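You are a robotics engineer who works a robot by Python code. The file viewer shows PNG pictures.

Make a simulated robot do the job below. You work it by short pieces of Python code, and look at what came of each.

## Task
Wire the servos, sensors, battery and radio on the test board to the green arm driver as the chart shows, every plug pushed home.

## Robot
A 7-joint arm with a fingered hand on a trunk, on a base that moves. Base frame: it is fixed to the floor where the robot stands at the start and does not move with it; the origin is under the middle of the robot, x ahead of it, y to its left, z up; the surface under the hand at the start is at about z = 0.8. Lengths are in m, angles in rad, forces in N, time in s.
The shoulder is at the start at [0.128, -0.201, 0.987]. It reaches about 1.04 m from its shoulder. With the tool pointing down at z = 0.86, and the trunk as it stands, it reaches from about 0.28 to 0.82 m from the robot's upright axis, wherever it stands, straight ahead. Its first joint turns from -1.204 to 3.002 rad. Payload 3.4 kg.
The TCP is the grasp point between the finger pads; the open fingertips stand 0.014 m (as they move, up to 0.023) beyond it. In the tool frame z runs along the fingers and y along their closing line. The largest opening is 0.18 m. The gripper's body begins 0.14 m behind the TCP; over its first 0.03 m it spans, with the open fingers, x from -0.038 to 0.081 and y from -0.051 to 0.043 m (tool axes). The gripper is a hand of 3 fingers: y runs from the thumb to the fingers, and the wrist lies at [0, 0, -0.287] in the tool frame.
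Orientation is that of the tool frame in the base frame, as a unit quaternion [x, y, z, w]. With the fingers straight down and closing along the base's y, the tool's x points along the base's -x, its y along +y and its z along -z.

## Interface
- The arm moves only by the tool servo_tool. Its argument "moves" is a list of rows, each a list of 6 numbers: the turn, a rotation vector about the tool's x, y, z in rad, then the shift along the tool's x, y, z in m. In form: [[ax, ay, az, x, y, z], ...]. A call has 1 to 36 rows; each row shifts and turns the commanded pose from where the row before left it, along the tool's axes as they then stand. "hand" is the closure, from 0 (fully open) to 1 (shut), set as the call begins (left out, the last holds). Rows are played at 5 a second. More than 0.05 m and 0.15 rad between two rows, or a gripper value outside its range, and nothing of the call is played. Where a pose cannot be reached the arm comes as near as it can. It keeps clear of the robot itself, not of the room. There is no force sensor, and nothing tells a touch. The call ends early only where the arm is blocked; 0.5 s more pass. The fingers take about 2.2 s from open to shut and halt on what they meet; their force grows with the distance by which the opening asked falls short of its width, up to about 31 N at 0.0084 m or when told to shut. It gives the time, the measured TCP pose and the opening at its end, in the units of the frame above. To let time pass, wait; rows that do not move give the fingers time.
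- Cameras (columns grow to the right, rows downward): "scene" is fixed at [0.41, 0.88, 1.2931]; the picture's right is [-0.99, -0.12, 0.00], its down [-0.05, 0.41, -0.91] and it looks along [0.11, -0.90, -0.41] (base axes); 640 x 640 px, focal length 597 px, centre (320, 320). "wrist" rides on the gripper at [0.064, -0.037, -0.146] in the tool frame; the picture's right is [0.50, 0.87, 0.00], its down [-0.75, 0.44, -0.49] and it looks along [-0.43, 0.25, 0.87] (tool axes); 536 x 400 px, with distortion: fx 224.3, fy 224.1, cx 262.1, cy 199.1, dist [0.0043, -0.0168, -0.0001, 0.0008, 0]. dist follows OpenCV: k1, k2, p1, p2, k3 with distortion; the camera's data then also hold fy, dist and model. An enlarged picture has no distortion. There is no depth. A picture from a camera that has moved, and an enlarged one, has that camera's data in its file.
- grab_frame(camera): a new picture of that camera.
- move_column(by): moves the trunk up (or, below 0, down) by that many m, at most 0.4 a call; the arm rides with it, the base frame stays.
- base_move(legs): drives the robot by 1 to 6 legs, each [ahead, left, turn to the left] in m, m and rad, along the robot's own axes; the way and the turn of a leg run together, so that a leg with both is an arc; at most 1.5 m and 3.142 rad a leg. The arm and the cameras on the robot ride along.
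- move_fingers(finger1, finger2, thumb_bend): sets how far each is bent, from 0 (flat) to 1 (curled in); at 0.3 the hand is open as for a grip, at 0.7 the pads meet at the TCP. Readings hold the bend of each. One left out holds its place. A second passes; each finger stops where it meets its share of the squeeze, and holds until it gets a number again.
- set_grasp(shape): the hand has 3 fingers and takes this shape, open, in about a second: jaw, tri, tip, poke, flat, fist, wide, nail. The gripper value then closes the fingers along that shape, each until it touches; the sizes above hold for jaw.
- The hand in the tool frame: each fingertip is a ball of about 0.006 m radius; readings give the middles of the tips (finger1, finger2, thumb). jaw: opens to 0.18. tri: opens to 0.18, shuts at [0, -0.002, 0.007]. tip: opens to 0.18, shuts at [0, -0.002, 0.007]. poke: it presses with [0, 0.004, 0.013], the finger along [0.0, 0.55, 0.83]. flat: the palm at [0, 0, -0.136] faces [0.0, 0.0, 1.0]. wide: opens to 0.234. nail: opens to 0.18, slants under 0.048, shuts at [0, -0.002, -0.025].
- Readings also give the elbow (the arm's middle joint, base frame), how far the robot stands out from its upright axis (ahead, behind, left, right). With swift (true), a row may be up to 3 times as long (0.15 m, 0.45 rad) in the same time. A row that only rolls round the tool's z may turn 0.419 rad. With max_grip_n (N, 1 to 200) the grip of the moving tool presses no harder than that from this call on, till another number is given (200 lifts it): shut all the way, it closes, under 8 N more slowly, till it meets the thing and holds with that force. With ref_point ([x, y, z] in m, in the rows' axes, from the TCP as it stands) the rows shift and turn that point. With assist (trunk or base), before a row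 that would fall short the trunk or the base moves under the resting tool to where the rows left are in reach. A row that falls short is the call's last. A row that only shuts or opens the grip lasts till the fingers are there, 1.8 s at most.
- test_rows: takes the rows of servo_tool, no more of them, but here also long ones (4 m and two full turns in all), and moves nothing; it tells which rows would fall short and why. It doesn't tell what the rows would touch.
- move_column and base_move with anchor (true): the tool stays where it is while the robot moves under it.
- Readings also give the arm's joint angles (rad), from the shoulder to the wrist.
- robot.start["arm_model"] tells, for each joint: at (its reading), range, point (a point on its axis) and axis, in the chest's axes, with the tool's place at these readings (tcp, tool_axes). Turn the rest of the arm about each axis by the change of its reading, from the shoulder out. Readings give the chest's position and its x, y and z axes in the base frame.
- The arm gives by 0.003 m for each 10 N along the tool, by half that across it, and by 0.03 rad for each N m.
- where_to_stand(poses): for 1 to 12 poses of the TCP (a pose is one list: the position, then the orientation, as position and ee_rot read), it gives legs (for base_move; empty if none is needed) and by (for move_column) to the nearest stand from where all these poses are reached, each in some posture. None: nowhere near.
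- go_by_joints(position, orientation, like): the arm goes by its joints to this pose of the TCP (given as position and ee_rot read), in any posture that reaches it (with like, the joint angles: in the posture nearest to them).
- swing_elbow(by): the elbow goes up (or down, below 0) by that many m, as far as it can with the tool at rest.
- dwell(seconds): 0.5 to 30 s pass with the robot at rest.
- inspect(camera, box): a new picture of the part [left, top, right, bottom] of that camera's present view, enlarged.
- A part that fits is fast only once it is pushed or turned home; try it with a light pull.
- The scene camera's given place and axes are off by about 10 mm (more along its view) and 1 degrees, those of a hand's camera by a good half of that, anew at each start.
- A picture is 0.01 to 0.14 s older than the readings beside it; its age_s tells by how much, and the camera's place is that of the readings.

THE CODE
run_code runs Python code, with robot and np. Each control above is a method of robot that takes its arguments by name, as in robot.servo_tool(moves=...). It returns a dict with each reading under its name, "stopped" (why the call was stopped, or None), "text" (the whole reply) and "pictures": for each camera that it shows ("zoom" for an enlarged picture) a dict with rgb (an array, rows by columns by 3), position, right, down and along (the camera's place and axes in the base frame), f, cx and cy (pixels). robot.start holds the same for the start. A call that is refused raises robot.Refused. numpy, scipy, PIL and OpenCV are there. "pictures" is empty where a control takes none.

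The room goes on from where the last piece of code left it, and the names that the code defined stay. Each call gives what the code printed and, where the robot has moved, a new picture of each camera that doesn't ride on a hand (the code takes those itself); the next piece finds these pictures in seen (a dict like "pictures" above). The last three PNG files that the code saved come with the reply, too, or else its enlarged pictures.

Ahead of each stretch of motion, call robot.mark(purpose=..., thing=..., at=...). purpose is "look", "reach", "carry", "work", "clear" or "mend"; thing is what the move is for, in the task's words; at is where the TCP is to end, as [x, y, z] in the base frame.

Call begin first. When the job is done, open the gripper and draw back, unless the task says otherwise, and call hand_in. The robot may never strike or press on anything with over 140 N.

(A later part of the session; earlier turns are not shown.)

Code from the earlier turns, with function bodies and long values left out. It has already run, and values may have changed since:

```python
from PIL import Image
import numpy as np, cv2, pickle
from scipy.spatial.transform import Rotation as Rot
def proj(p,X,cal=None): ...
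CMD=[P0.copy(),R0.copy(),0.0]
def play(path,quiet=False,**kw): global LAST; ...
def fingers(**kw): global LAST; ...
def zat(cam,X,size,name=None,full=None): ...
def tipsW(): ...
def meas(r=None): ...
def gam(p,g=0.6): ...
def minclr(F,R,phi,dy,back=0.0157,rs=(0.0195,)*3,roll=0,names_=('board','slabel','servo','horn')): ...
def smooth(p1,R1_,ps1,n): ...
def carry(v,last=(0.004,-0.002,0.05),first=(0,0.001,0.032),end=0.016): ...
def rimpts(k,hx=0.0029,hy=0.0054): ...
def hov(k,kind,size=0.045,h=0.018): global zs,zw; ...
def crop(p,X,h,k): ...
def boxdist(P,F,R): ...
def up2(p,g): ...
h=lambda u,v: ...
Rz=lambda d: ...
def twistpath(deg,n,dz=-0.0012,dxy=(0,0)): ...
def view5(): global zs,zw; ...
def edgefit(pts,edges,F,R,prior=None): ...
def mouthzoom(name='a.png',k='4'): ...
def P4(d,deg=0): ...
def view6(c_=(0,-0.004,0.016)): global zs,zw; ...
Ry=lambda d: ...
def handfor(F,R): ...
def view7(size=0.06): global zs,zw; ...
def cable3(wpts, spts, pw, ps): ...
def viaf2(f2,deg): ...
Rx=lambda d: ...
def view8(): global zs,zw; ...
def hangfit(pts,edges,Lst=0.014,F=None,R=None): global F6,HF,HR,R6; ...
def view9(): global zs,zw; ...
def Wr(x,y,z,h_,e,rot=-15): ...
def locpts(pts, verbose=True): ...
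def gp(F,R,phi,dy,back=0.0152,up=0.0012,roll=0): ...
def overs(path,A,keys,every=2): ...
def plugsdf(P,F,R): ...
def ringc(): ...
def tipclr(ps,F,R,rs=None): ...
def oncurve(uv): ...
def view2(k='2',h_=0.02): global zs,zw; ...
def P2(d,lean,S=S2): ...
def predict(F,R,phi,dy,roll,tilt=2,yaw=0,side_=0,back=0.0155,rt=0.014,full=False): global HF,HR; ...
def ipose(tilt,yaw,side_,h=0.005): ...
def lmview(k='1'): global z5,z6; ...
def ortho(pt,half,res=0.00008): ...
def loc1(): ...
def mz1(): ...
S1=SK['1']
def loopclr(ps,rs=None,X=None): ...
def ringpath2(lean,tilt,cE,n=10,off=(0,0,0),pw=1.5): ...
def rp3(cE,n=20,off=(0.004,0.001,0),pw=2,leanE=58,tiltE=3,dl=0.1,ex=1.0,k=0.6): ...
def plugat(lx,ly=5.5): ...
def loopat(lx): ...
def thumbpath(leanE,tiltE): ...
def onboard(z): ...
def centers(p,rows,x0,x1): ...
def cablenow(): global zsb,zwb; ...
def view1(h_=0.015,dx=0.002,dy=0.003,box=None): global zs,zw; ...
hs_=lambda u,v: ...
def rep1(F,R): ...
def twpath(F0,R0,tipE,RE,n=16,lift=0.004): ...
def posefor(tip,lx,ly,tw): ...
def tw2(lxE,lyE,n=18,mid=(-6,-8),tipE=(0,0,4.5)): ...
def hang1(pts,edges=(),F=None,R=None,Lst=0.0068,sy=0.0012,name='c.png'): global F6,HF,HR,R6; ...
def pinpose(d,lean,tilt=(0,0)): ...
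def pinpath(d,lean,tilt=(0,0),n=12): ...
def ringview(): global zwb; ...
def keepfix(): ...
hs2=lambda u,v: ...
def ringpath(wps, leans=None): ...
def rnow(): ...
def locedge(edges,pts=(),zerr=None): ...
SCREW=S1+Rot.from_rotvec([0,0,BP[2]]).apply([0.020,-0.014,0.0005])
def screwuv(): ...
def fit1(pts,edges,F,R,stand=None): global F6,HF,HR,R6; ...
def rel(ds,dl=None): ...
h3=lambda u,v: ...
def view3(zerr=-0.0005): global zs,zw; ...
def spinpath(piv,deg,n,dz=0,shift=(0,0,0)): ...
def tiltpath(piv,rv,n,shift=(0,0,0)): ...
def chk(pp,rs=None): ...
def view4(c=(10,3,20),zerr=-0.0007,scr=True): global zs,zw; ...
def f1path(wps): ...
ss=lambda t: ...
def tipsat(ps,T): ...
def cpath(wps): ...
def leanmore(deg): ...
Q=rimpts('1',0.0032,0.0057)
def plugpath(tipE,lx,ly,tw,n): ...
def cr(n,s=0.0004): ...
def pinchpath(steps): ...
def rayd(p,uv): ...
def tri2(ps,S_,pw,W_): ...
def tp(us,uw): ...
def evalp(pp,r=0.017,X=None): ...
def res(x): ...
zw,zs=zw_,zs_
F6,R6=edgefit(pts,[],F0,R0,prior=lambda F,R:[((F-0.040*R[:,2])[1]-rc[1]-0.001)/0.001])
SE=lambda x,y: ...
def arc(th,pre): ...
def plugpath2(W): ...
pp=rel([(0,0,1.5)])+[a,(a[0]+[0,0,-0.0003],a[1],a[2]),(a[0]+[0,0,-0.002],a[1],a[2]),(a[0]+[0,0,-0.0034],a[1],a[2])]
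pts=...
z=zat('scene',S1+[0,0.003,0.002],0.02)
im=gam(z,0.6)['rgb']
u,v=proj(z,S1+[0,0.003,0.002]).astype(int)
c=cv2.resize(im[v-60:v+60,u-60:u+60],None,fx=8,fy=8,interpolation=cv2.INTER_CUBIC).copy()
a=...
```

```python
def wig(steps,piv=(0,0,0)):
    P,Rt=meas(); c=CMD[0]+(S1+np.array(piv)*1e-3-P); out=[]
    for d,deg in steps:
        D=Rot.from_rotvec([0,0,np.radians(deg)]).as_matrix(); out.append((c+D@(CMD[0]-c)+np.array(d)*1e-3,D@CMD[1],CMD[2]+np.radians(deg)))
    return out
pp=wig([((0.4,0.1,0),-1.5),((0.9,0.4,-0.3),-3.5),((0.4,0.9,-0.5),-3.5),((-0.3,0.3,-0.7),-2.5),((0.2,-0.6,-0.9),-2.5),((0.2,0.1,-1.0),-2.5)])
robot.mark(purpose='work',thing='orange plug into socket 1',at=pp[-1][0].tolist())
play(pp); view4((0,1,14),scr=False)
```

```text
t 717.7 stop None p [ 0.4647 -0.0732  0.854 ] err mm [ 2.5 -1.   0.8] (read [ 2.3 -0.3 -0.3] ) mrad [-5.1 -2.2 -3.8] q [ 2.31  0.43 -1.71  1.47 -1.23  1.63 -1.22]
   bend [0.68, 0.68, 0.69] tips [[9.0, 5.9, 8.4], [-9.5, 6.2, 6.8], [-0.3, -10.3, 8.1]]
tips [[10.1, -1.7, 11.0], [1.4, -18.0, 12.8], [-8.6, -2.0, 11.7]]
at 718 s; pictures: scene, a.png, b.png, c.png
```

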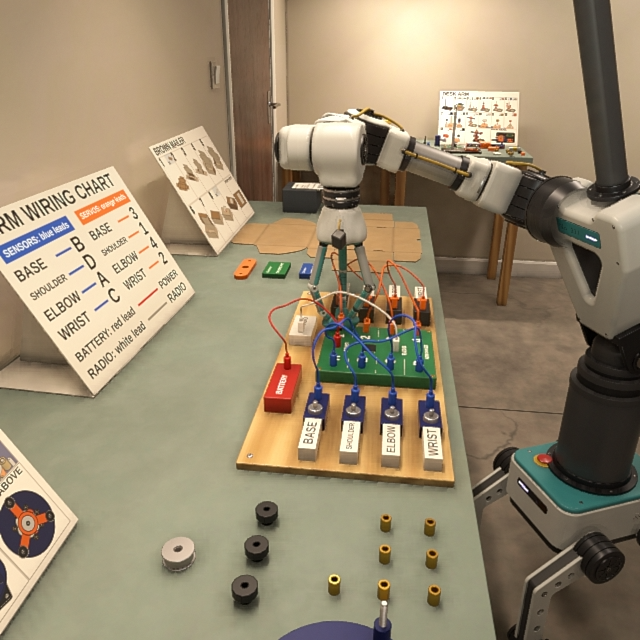

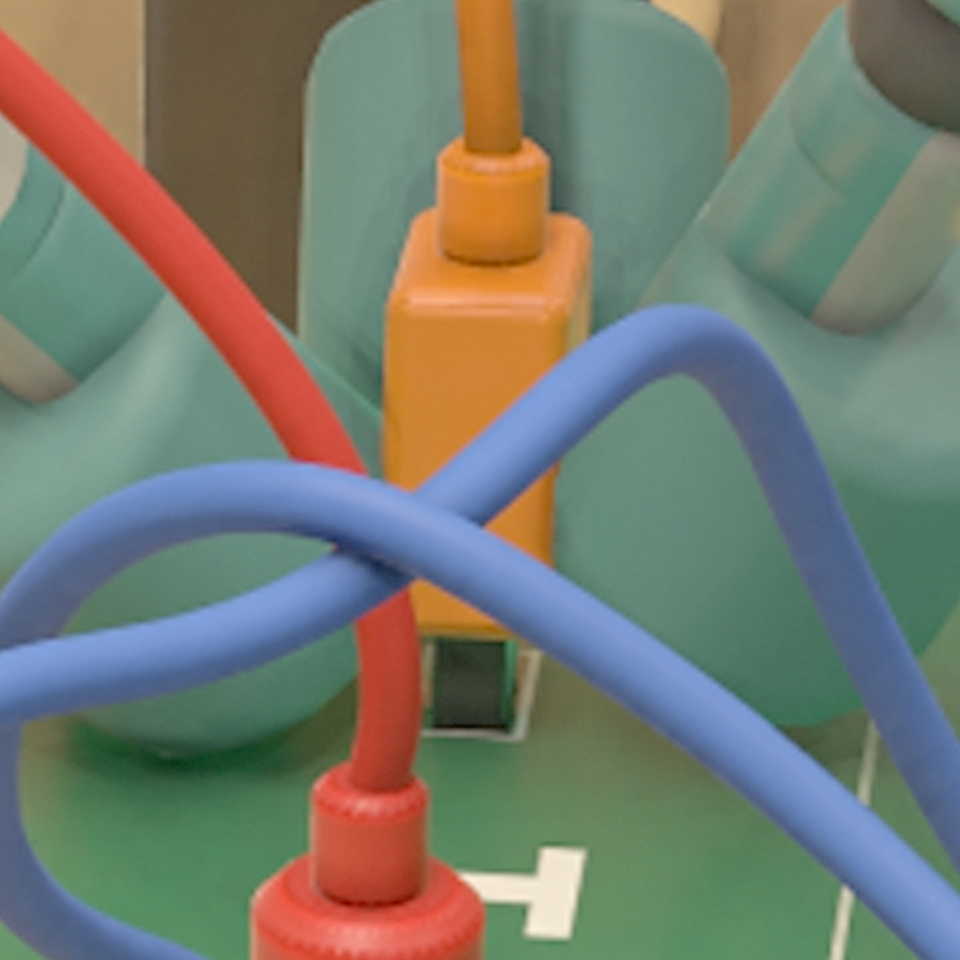

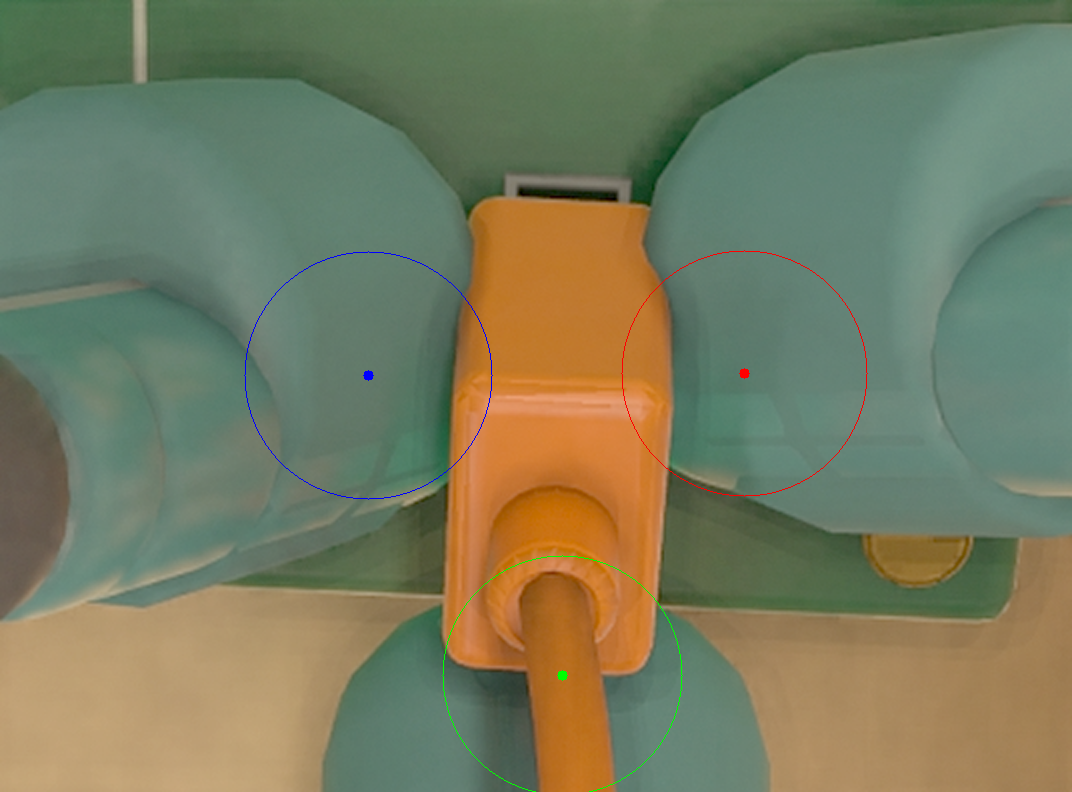

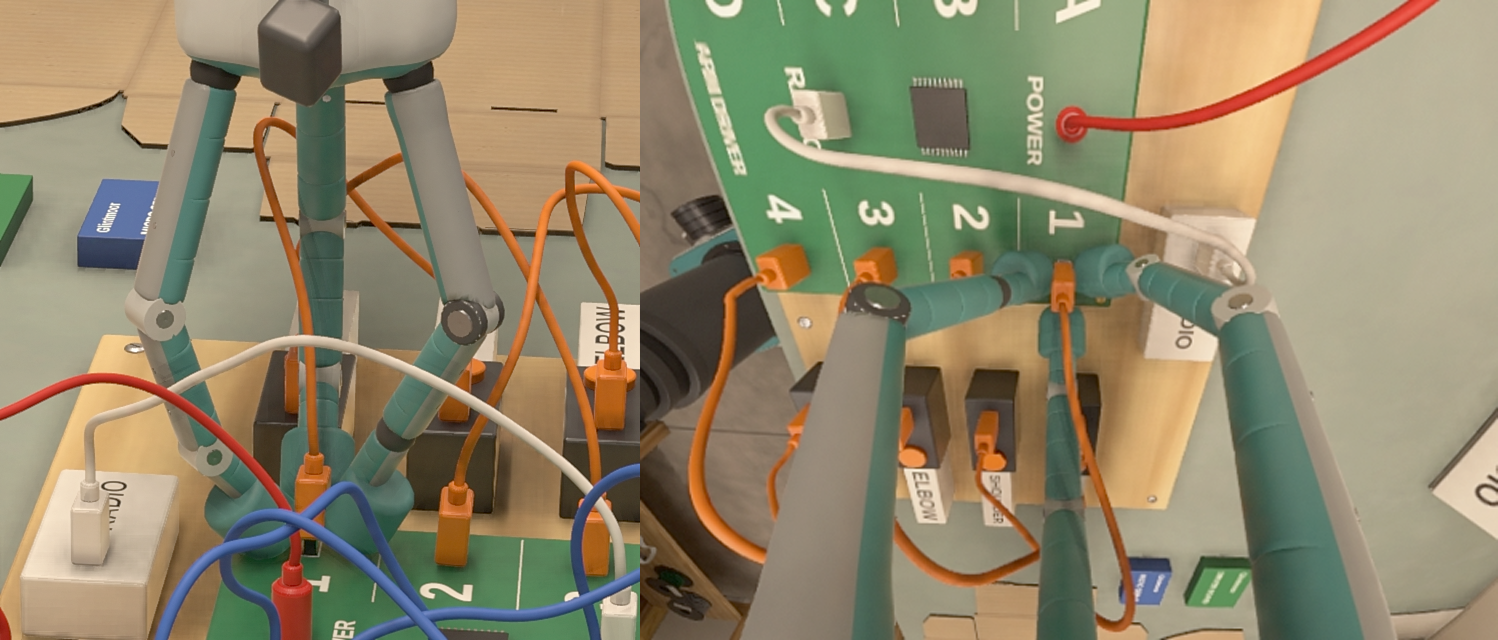

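```python
robot.mark(purpose='reach',thing='back of the orange plug in socket 1',at=(CMD[0]+[0,0.0016,0.0168]).tolist())
LAST=robot.move_fingers(finger1=0.679,finger2=0.681,thumb_bend=0.678)
play(rel([(0,0.2,3),(0,0.6,8),(0,1.2,13.5),(0,1.6,16.8)])); view4((0,1,16),scr=False)
```

```text
t 719.9 stop None p [ 0.4641 -0.0705  0.8692] err mm [ 1.9  0.1 -0.8] (read [ 0.2  0.3 -1. ] ) mrad [-5.2  0.5 -3.5] q [ 2.32  0.42 -1.7   1.45 -1.21  1.65 -1.22]
   bend [0.67, 0.68, 0.67] tips [[11.2, 7.3, 7.0], [-9.5, 6.2, 6.8], [0.0, -13.6, 6.7]]
tips [[11.8, 2.2, 27.5], [0.8, -15.3, 28.1], [-11.9, 2.5, 28.3]]
at 720 s; pictures: scene, a.png, b.png, c.png
```

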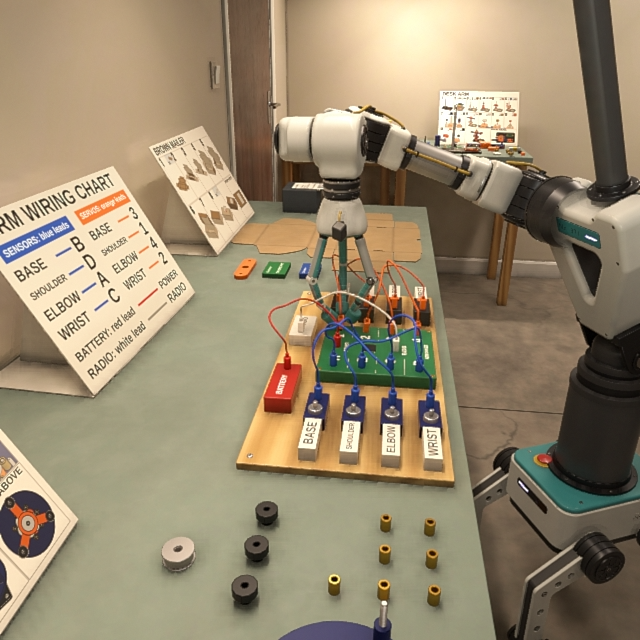

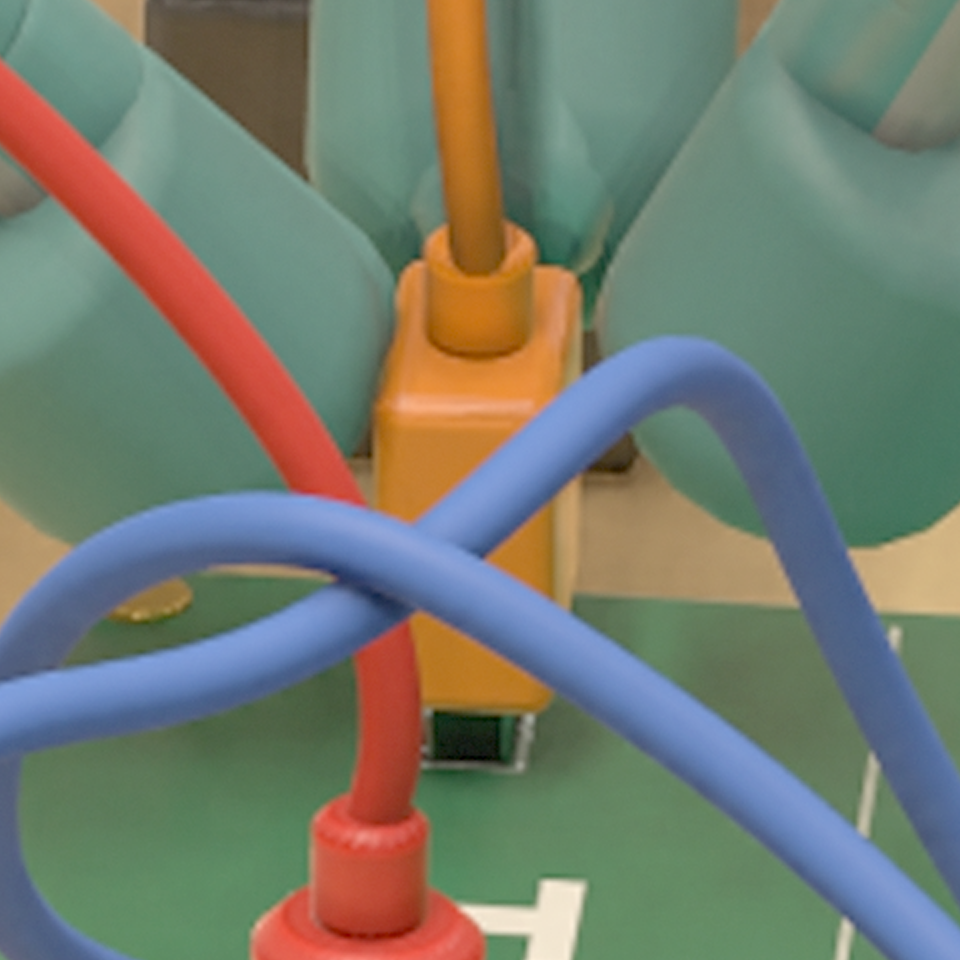

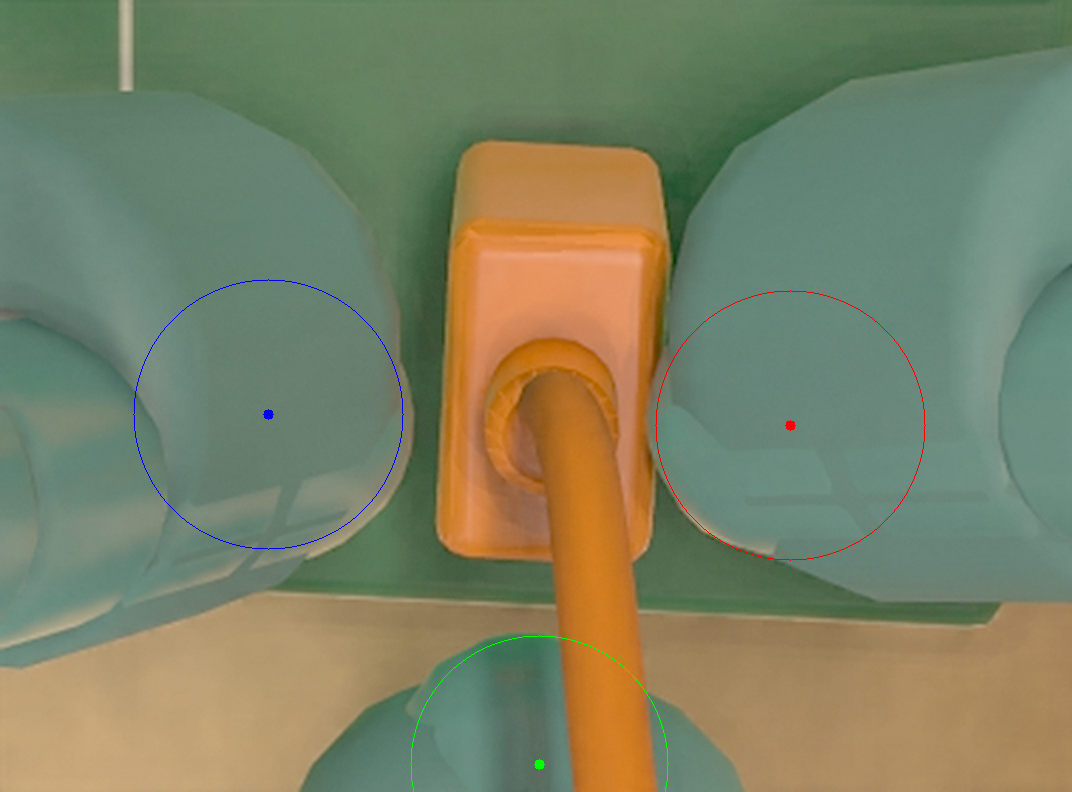

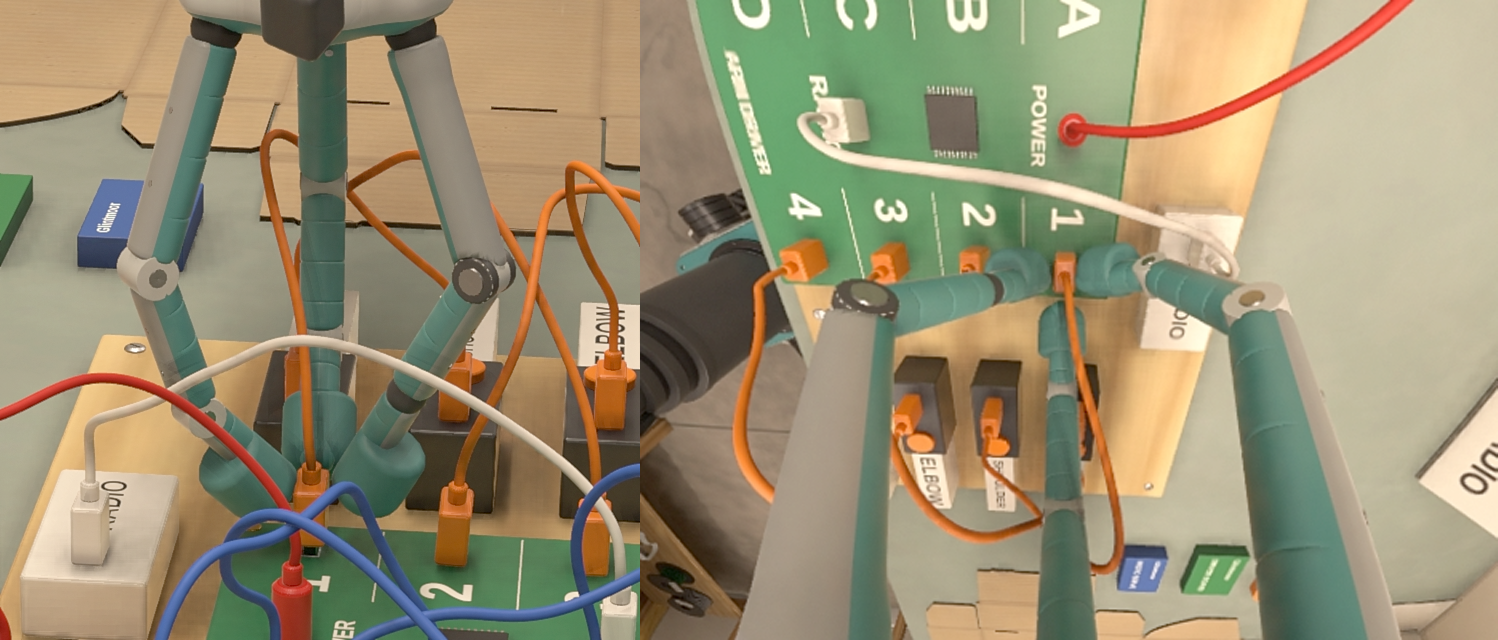

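```python
view4((0,0,22),scr=False)
print(meas()[0], CMD[0], LAST.keys())
print(np.round((tipsW()-S1)*1e3,1), ringc())
```

```text
tips [[11.8, 2.2, 27.5], [0.8, -15.3, 28.1], [-11.9, 2.5, 28.3]]
[ 0.4641 -0.0705  0.8692] [ 0.4622 -0.0706  0.87  ] dict_keys(['stopped', 'text', 'clock', 'position', 'ee_rot', 'finger_gap', 'shape', 'bend', 'fingertips', 'joint angles', 'elbow', "joints allow a turn about the tool's z of", 'trunk travel left (down, up)', 'robot x, y, heading', 'stands out', 'chest position', 'chest axes', 'pictures'])
[[ 11.8   2.2  27.5]
 [  0.8 -15.3  28.1]
 [-11.9   2.5  28.3]] [ 0.0013 -0.0008  0.0068]
at 720 s; pictures: a.png, b.png, c.png
```

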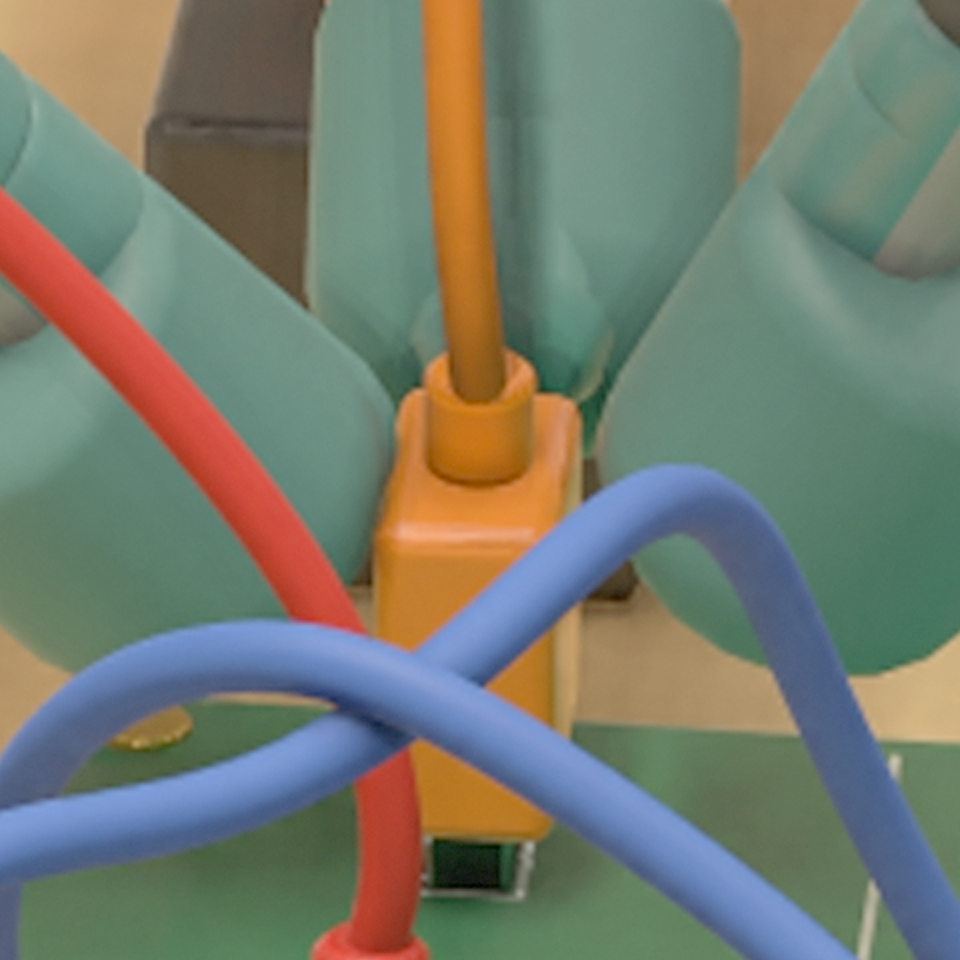

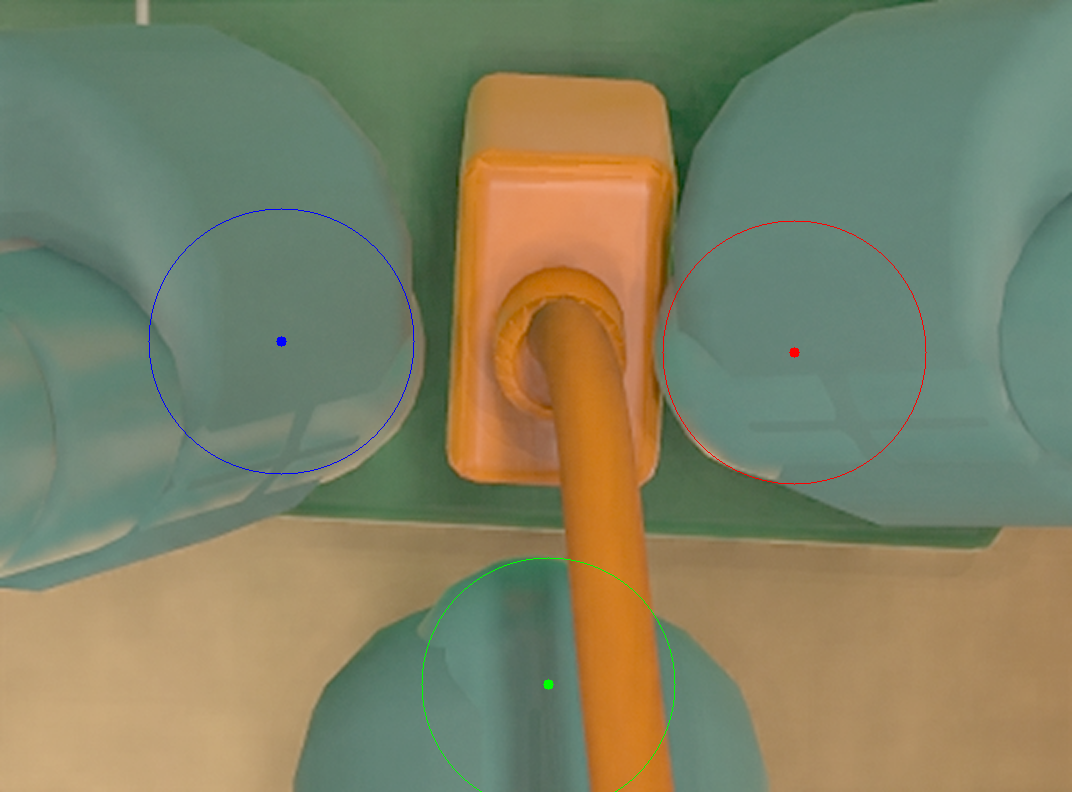

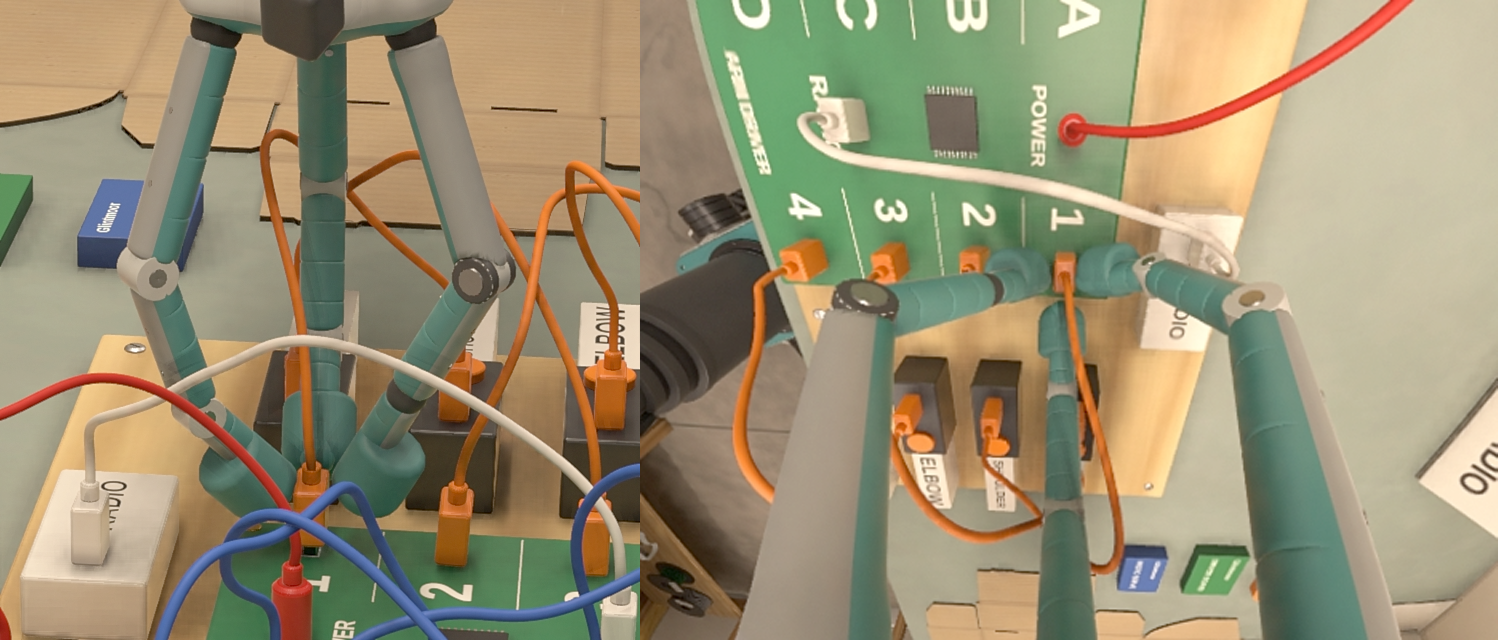

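```python
robot.mark(purpose='reach',thing='SHOULDER servo plug in socket 1',at=(meas()[0]+[0,0.006,0.004]).tolist())
play(rel([(0.2,1.5,1.0),(0.4,3.2,2.0)]))
fingers(finger1=0.684,finger2=0.683,thumb_bend=0.685)
view4((0,0,22),scr=False); print(LAST['bend'],LAST['shape'])
```

```text
t 720.6 stop None p [ 0.4644 -0.0679  0.8695] err mm [ 1.8 -0.5 -2.5] (read [ 3.1  0.7 -0.9] ) mrad [-4.   0.4 -2.7] q [ 2.32  0.41 -1.7   1.43 -1.21  1.66 -1.23]
   bend [0.67, 0.68, 0.67] tips [[11.2, 7.3, 7.0], [-9.5, 6.2, 6.8], [0.0, -13.6, 6.7]]
t 721.4 stop None p [ 0.4645 -0.0678  0.8696] err mm [ 1.9 -0.4 -2.4] (read [ 3.2  0.8 -0.8] ) mrad [-3.9  0.  -2.9] q [ 2.32  0.41 -1.7   1.43 -1.21  1.66 -1.23]
   bend [0.68, 0.68, 0.68] tips [[9.7, 6.3, 6.7], [-9.5, 6.2, 6.8], [0.0, -11.0, 6.3]]
tips [[10.6, 4.1, 28.2], [1.3, -12.7, 28.4], [-9.2, 4.0, 29.1]]
[0.68, 0.68, 0.68] fingers
at 721 s; pictures: scene, a.png, b.png, c.png
```

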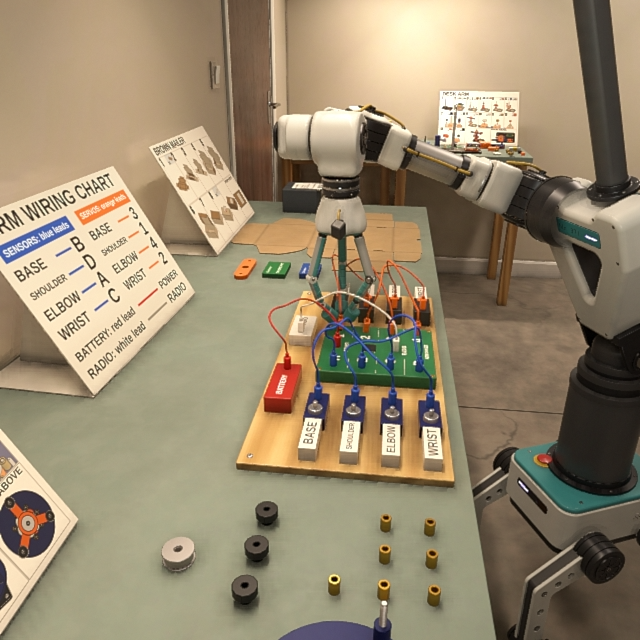

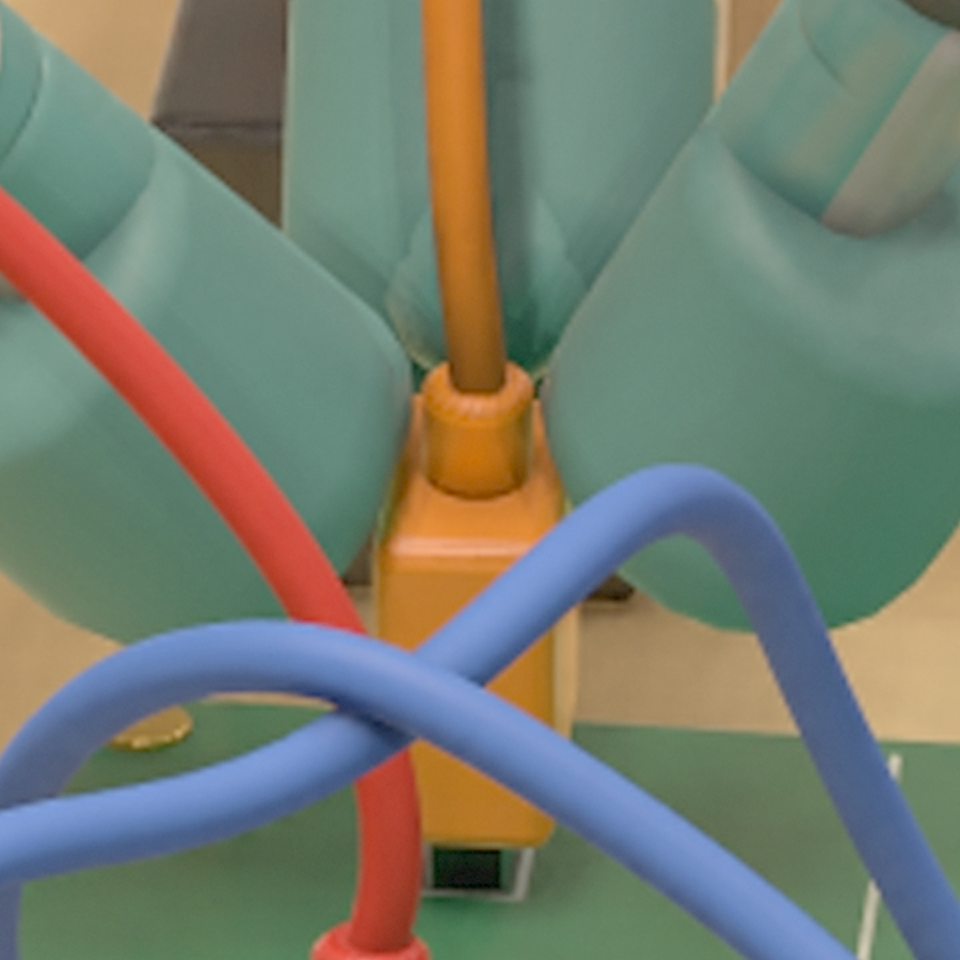

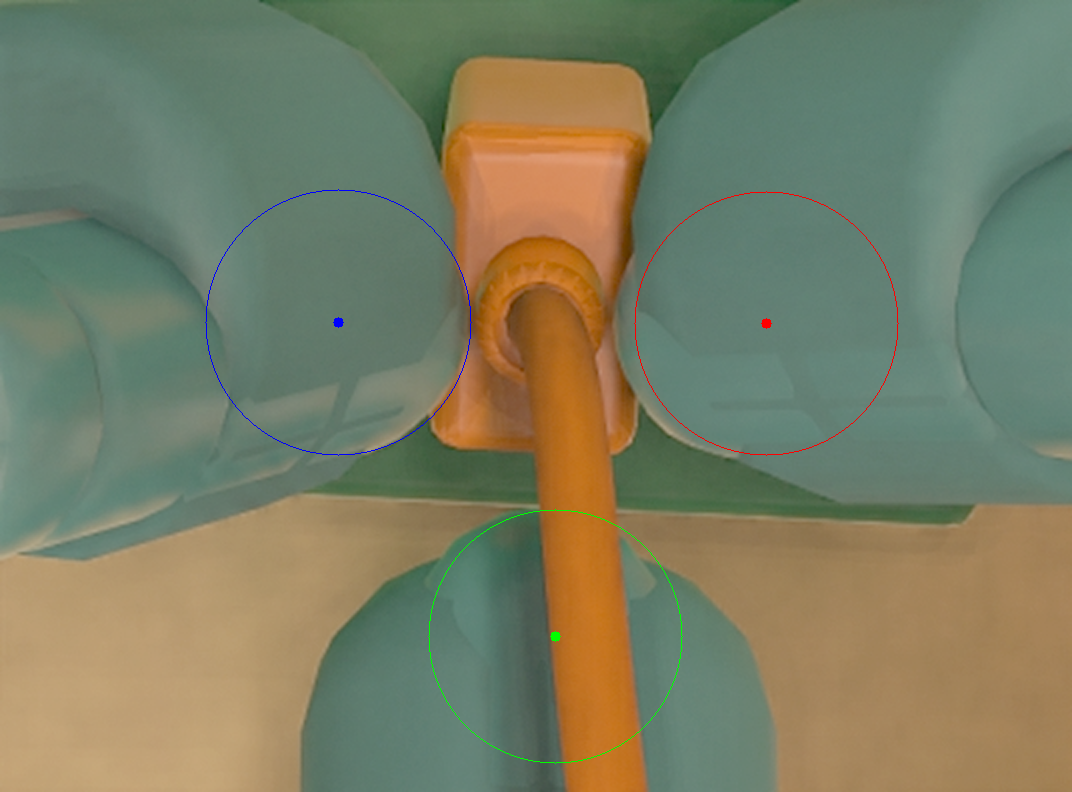

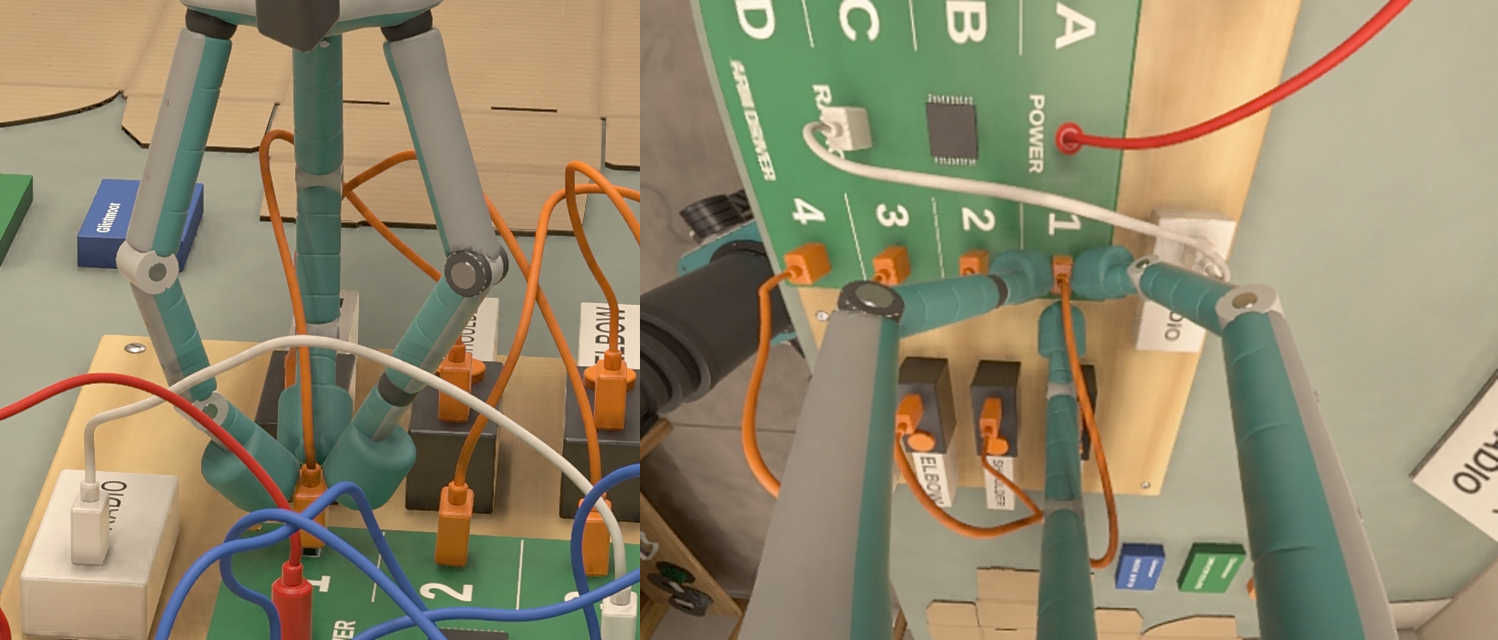

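```python
rep1(F6,R6); print(Q)
```

```text
front [-0.1 -0.4  6.8] tongue [-0.2 -0.1 -0.7] top leans [ 0.8 -2.3] twist 182.6 boot [ 0.2 -1.5 32.8]
  corners [[1.7, 4.4, -0.5], [-2.3, 4.3, -0.5], [1.9, -4.6, -0.9], [-2.1, -4.7, -0.8]]
[[ 0.4609 -0.0608  0.8344]
 [ 0.4673 -0.0609  0.8344]
 [ 0.467  -0.0723  0.8344]
 [ 0.4606 -0.0721  0.8344]]
at 721 s; pictures: none, as the robot has not moved
```

```python
R0=Rot.from_rotvec(np.radians([-9,0,0])).as_matrix()@R6
fit1([('w',cr('rt1'),h(449,133)),('w',cr('rb1'),h(645,140)),('w',cr('rt2'),h(436,444)),('w',cr('rb2'),h(632,449)),('w',cr('ft1'),h(458,62)),('w',cr('fb1'),h(640,68)),
      ('s',cr('rb1'),h3(385,552)),('s',cr('ft1'),h3(550,842))],[],S1+[0,0.0012,0.0055],R0)
```

```text
res [ 1.3  0.3 -0.6  0.2  1.3 -0.4 -0.8 -0.4  0.4  0.  -1.6  0.   0.3  0.  -0.4 -0.2]
front [-0.6  0.5  5.1] tongue [-1.  -0.6 -2.3] top leans [3.  9.1] twist 179.9 boot [ 0.7  4.7 30.7]
  corners [[1.1, 3.7, -3.1], [-2.9, 3.9, -2.9], [0.8, -5.2, -1.7], [-3.1, -5.0, -1.5]]
tips in plug [[-0.1, -10.0, -24.0], [16.7, -1.3, -21.0], [0.7, 9.8, -23.7]] ringc in plug [  5.6  -0.3 -22.9]
at 721 s; pictures: a.png
```

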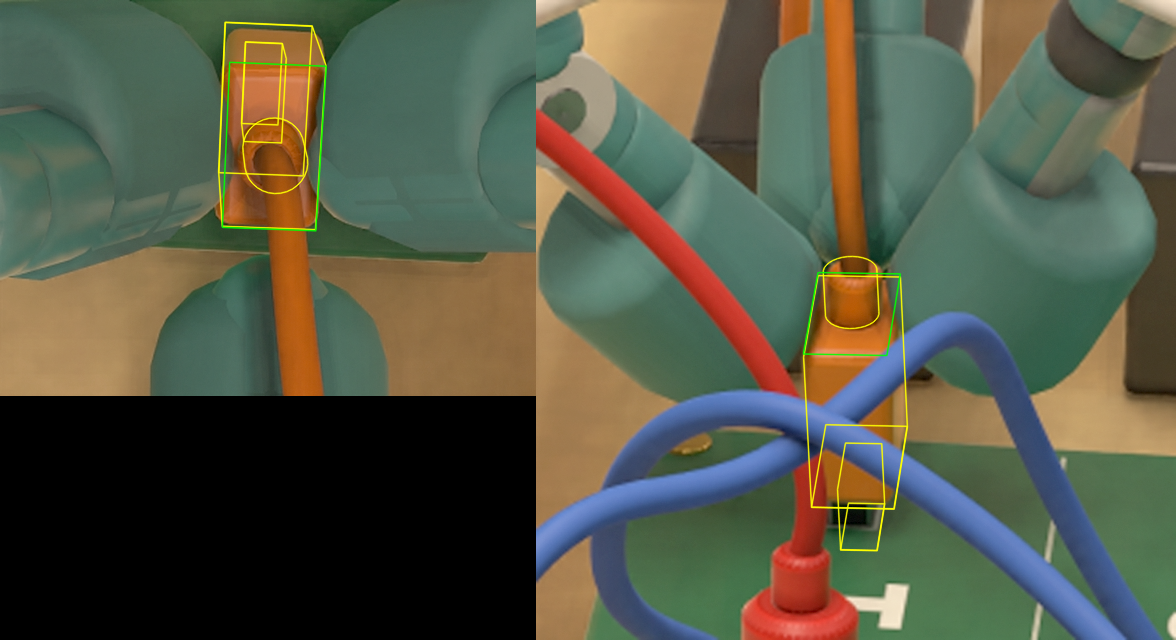

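```python
robot.mark(purpose='work',thing='SHOULDER servo plug in socket 1',at=(meas()[0]+[0,-0.004,-0.0006]).tolist())
fingers(finger1=0.691,thumb_bend=0.691)
play(rel([(0,-1.0,-0.2),(0,-2.0,-0.4),(0,-3.0,-0.5)]))
view4((0,0,22),scr=False); print(LAST['bend'],LAST['finger_gap'])
```

```text
t 722.5 stop None p [ 0.4659 -0.0661  0.8709] err mm [ 3.3  1.3 -1.1] (read [ 2.8  0.8 -0.2] ) mrad [-3.4 -1.8 -3.1] q [ 2.32  0.41 -1.7   1.43 -1.21  1.66 -1.23]
   bend [0.69, 0.68, 0.69] tips [[8.2, 5.3, 7.7], [-9.5, 6.2, 6.8], [-0.2, -9.2, 8.1]]
t 723.5 stop None p [ 0.4648 -0.0695  0.8709] err mm [ 2.2  0.9 -0.6] (read [ 3.1  1.7 -0.3] ) mrad [-2.6 -2.1 -3.1] q [ 2.32  0.41 -1.7   1.44 -1.21  1.66 -1.23]
   bend [0.69, 0.68, 0.69] tips [[7.9, 4.4, 6.0], [-9.5, 6.2, 6.8], [-0.2, -9.2, 8.1]]
tips [[8.4, 1.8, 30.3], [1.6, -14.4, 29.7], [-7.5, 1.2, 28.6]]
[0.69, 0.68, 0.69] 0.0006
at 723 s; pictures: scene, a.png, b.png, c.png
```

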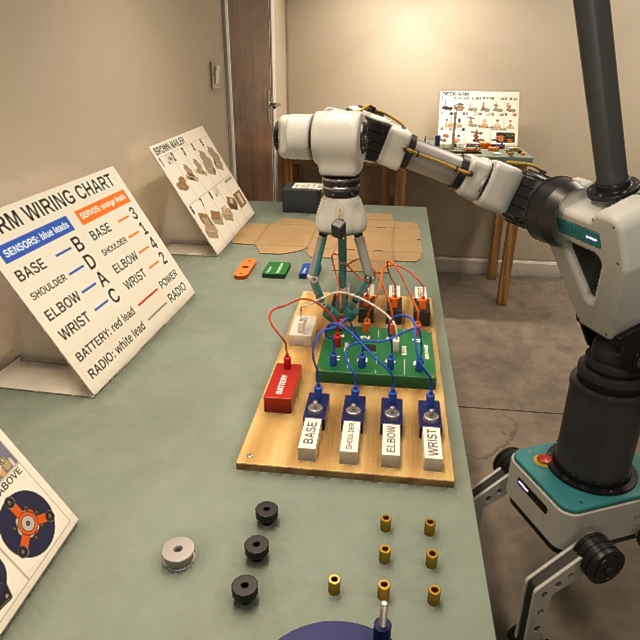

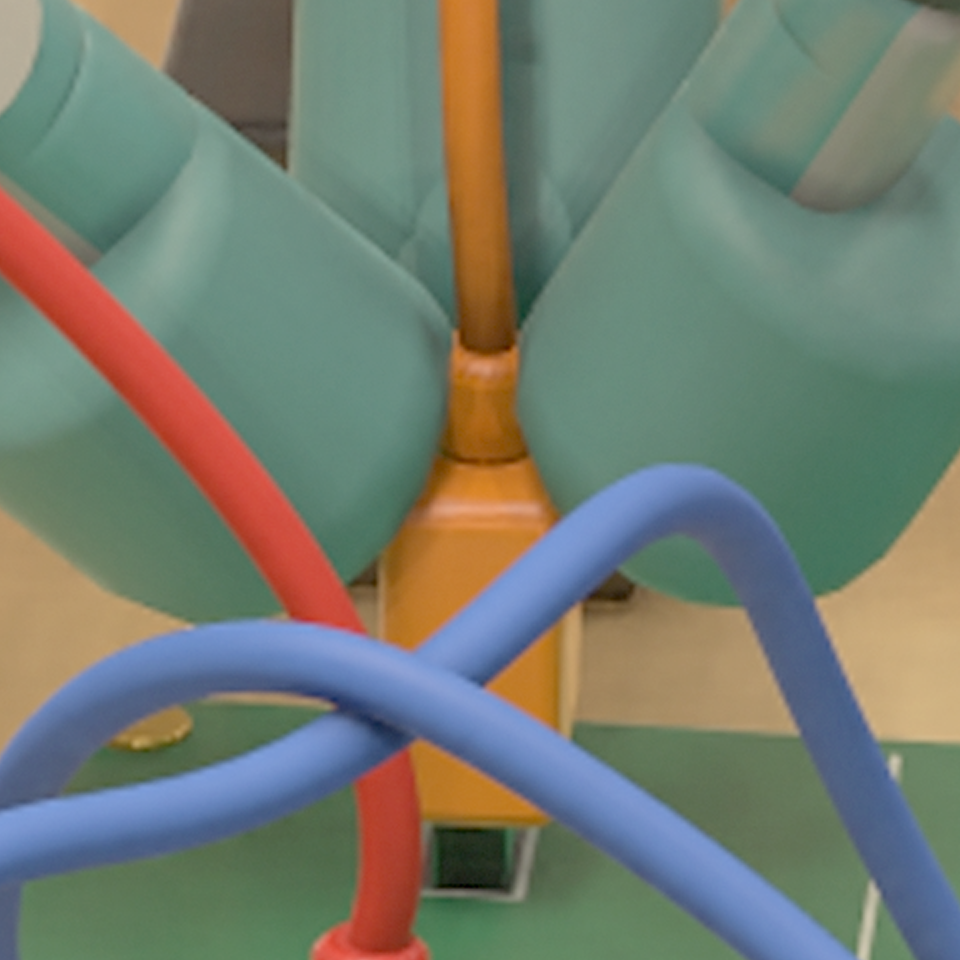

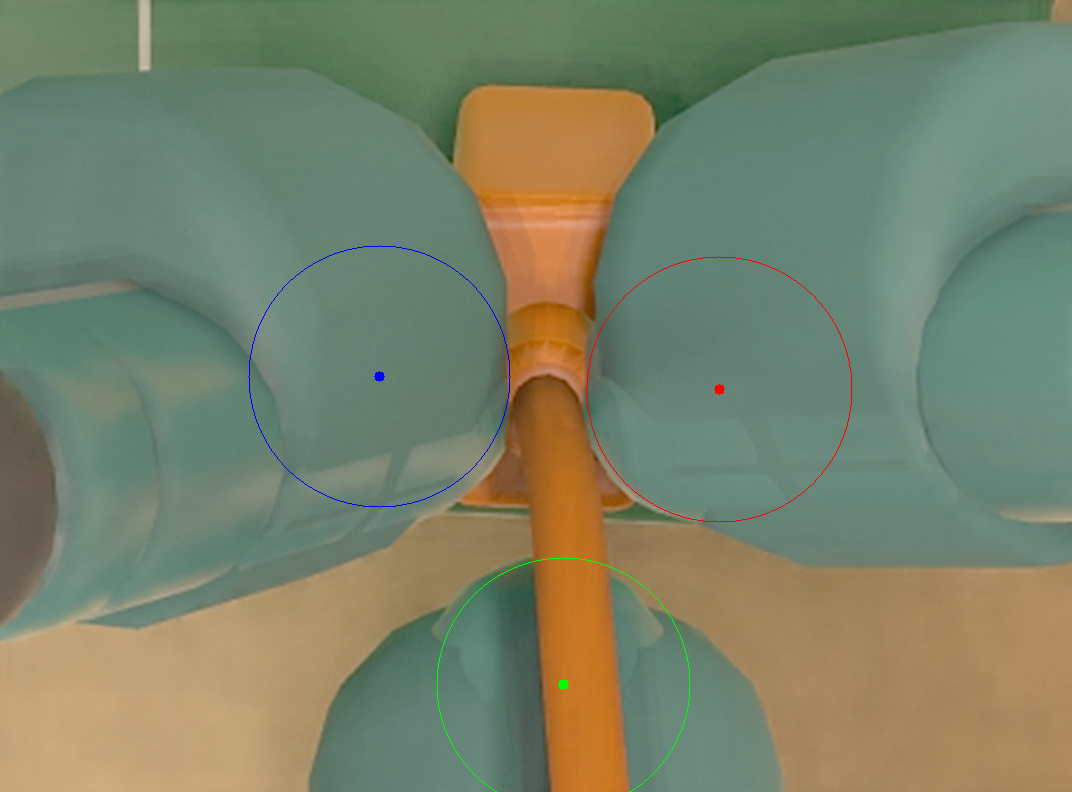

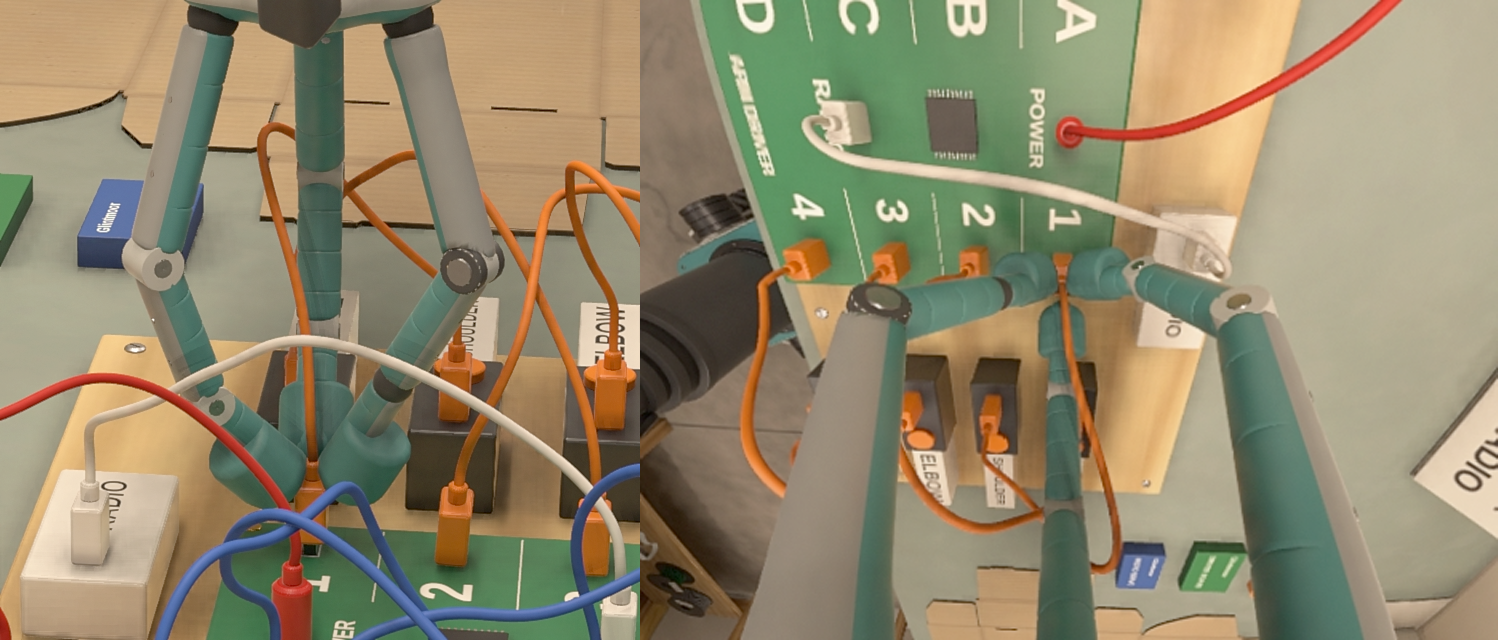

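```python
R0=Rot.from_rotvec(np.radians([9,0,0])).as_matrix()@R6
fit1([('w',cr('ft1'),h(467,91)),('w',cr('fb1'),h(648,95)),('s',cr('rb1'),h3(388,526)),('s',cr('ft1'),h3(555,823))],
     [('w','rt1','rb1',h(545,200)),('w','rt2','rb2',h(490,505)),('w','rt2','rb2',h(620,508)),('s','rb1','fb1',h3(385,610))],S1+[0,0,0.0055],R0)
```

```text
res [ 0.1  0.1 -1.8  0.  -0.  -0.2 -0.7  0.1 -0.1  0.1  0.2 -0. ]
front [-0.4 -0.5  4.6] tongue [-0.9 -0.9 -2.9] top leans [3.7 3. ] twist 180.7 boot [ 1.3  0.9 30.5]
  corners [[1.2, 3.6, -3.3], [-2.8, 3.7, -3.0], [1.1, -5.4, -2.8], [-2.9, -5.3, -2.6]]
tips in plug [[-1.0, -7.1, -26.4], [15.2, -0.6, -24.5], [-0.3, 8.6, -23.6]] ringc in plug [  5.3   0.4 -24.8]
at 723 s; pictures: a.png
```

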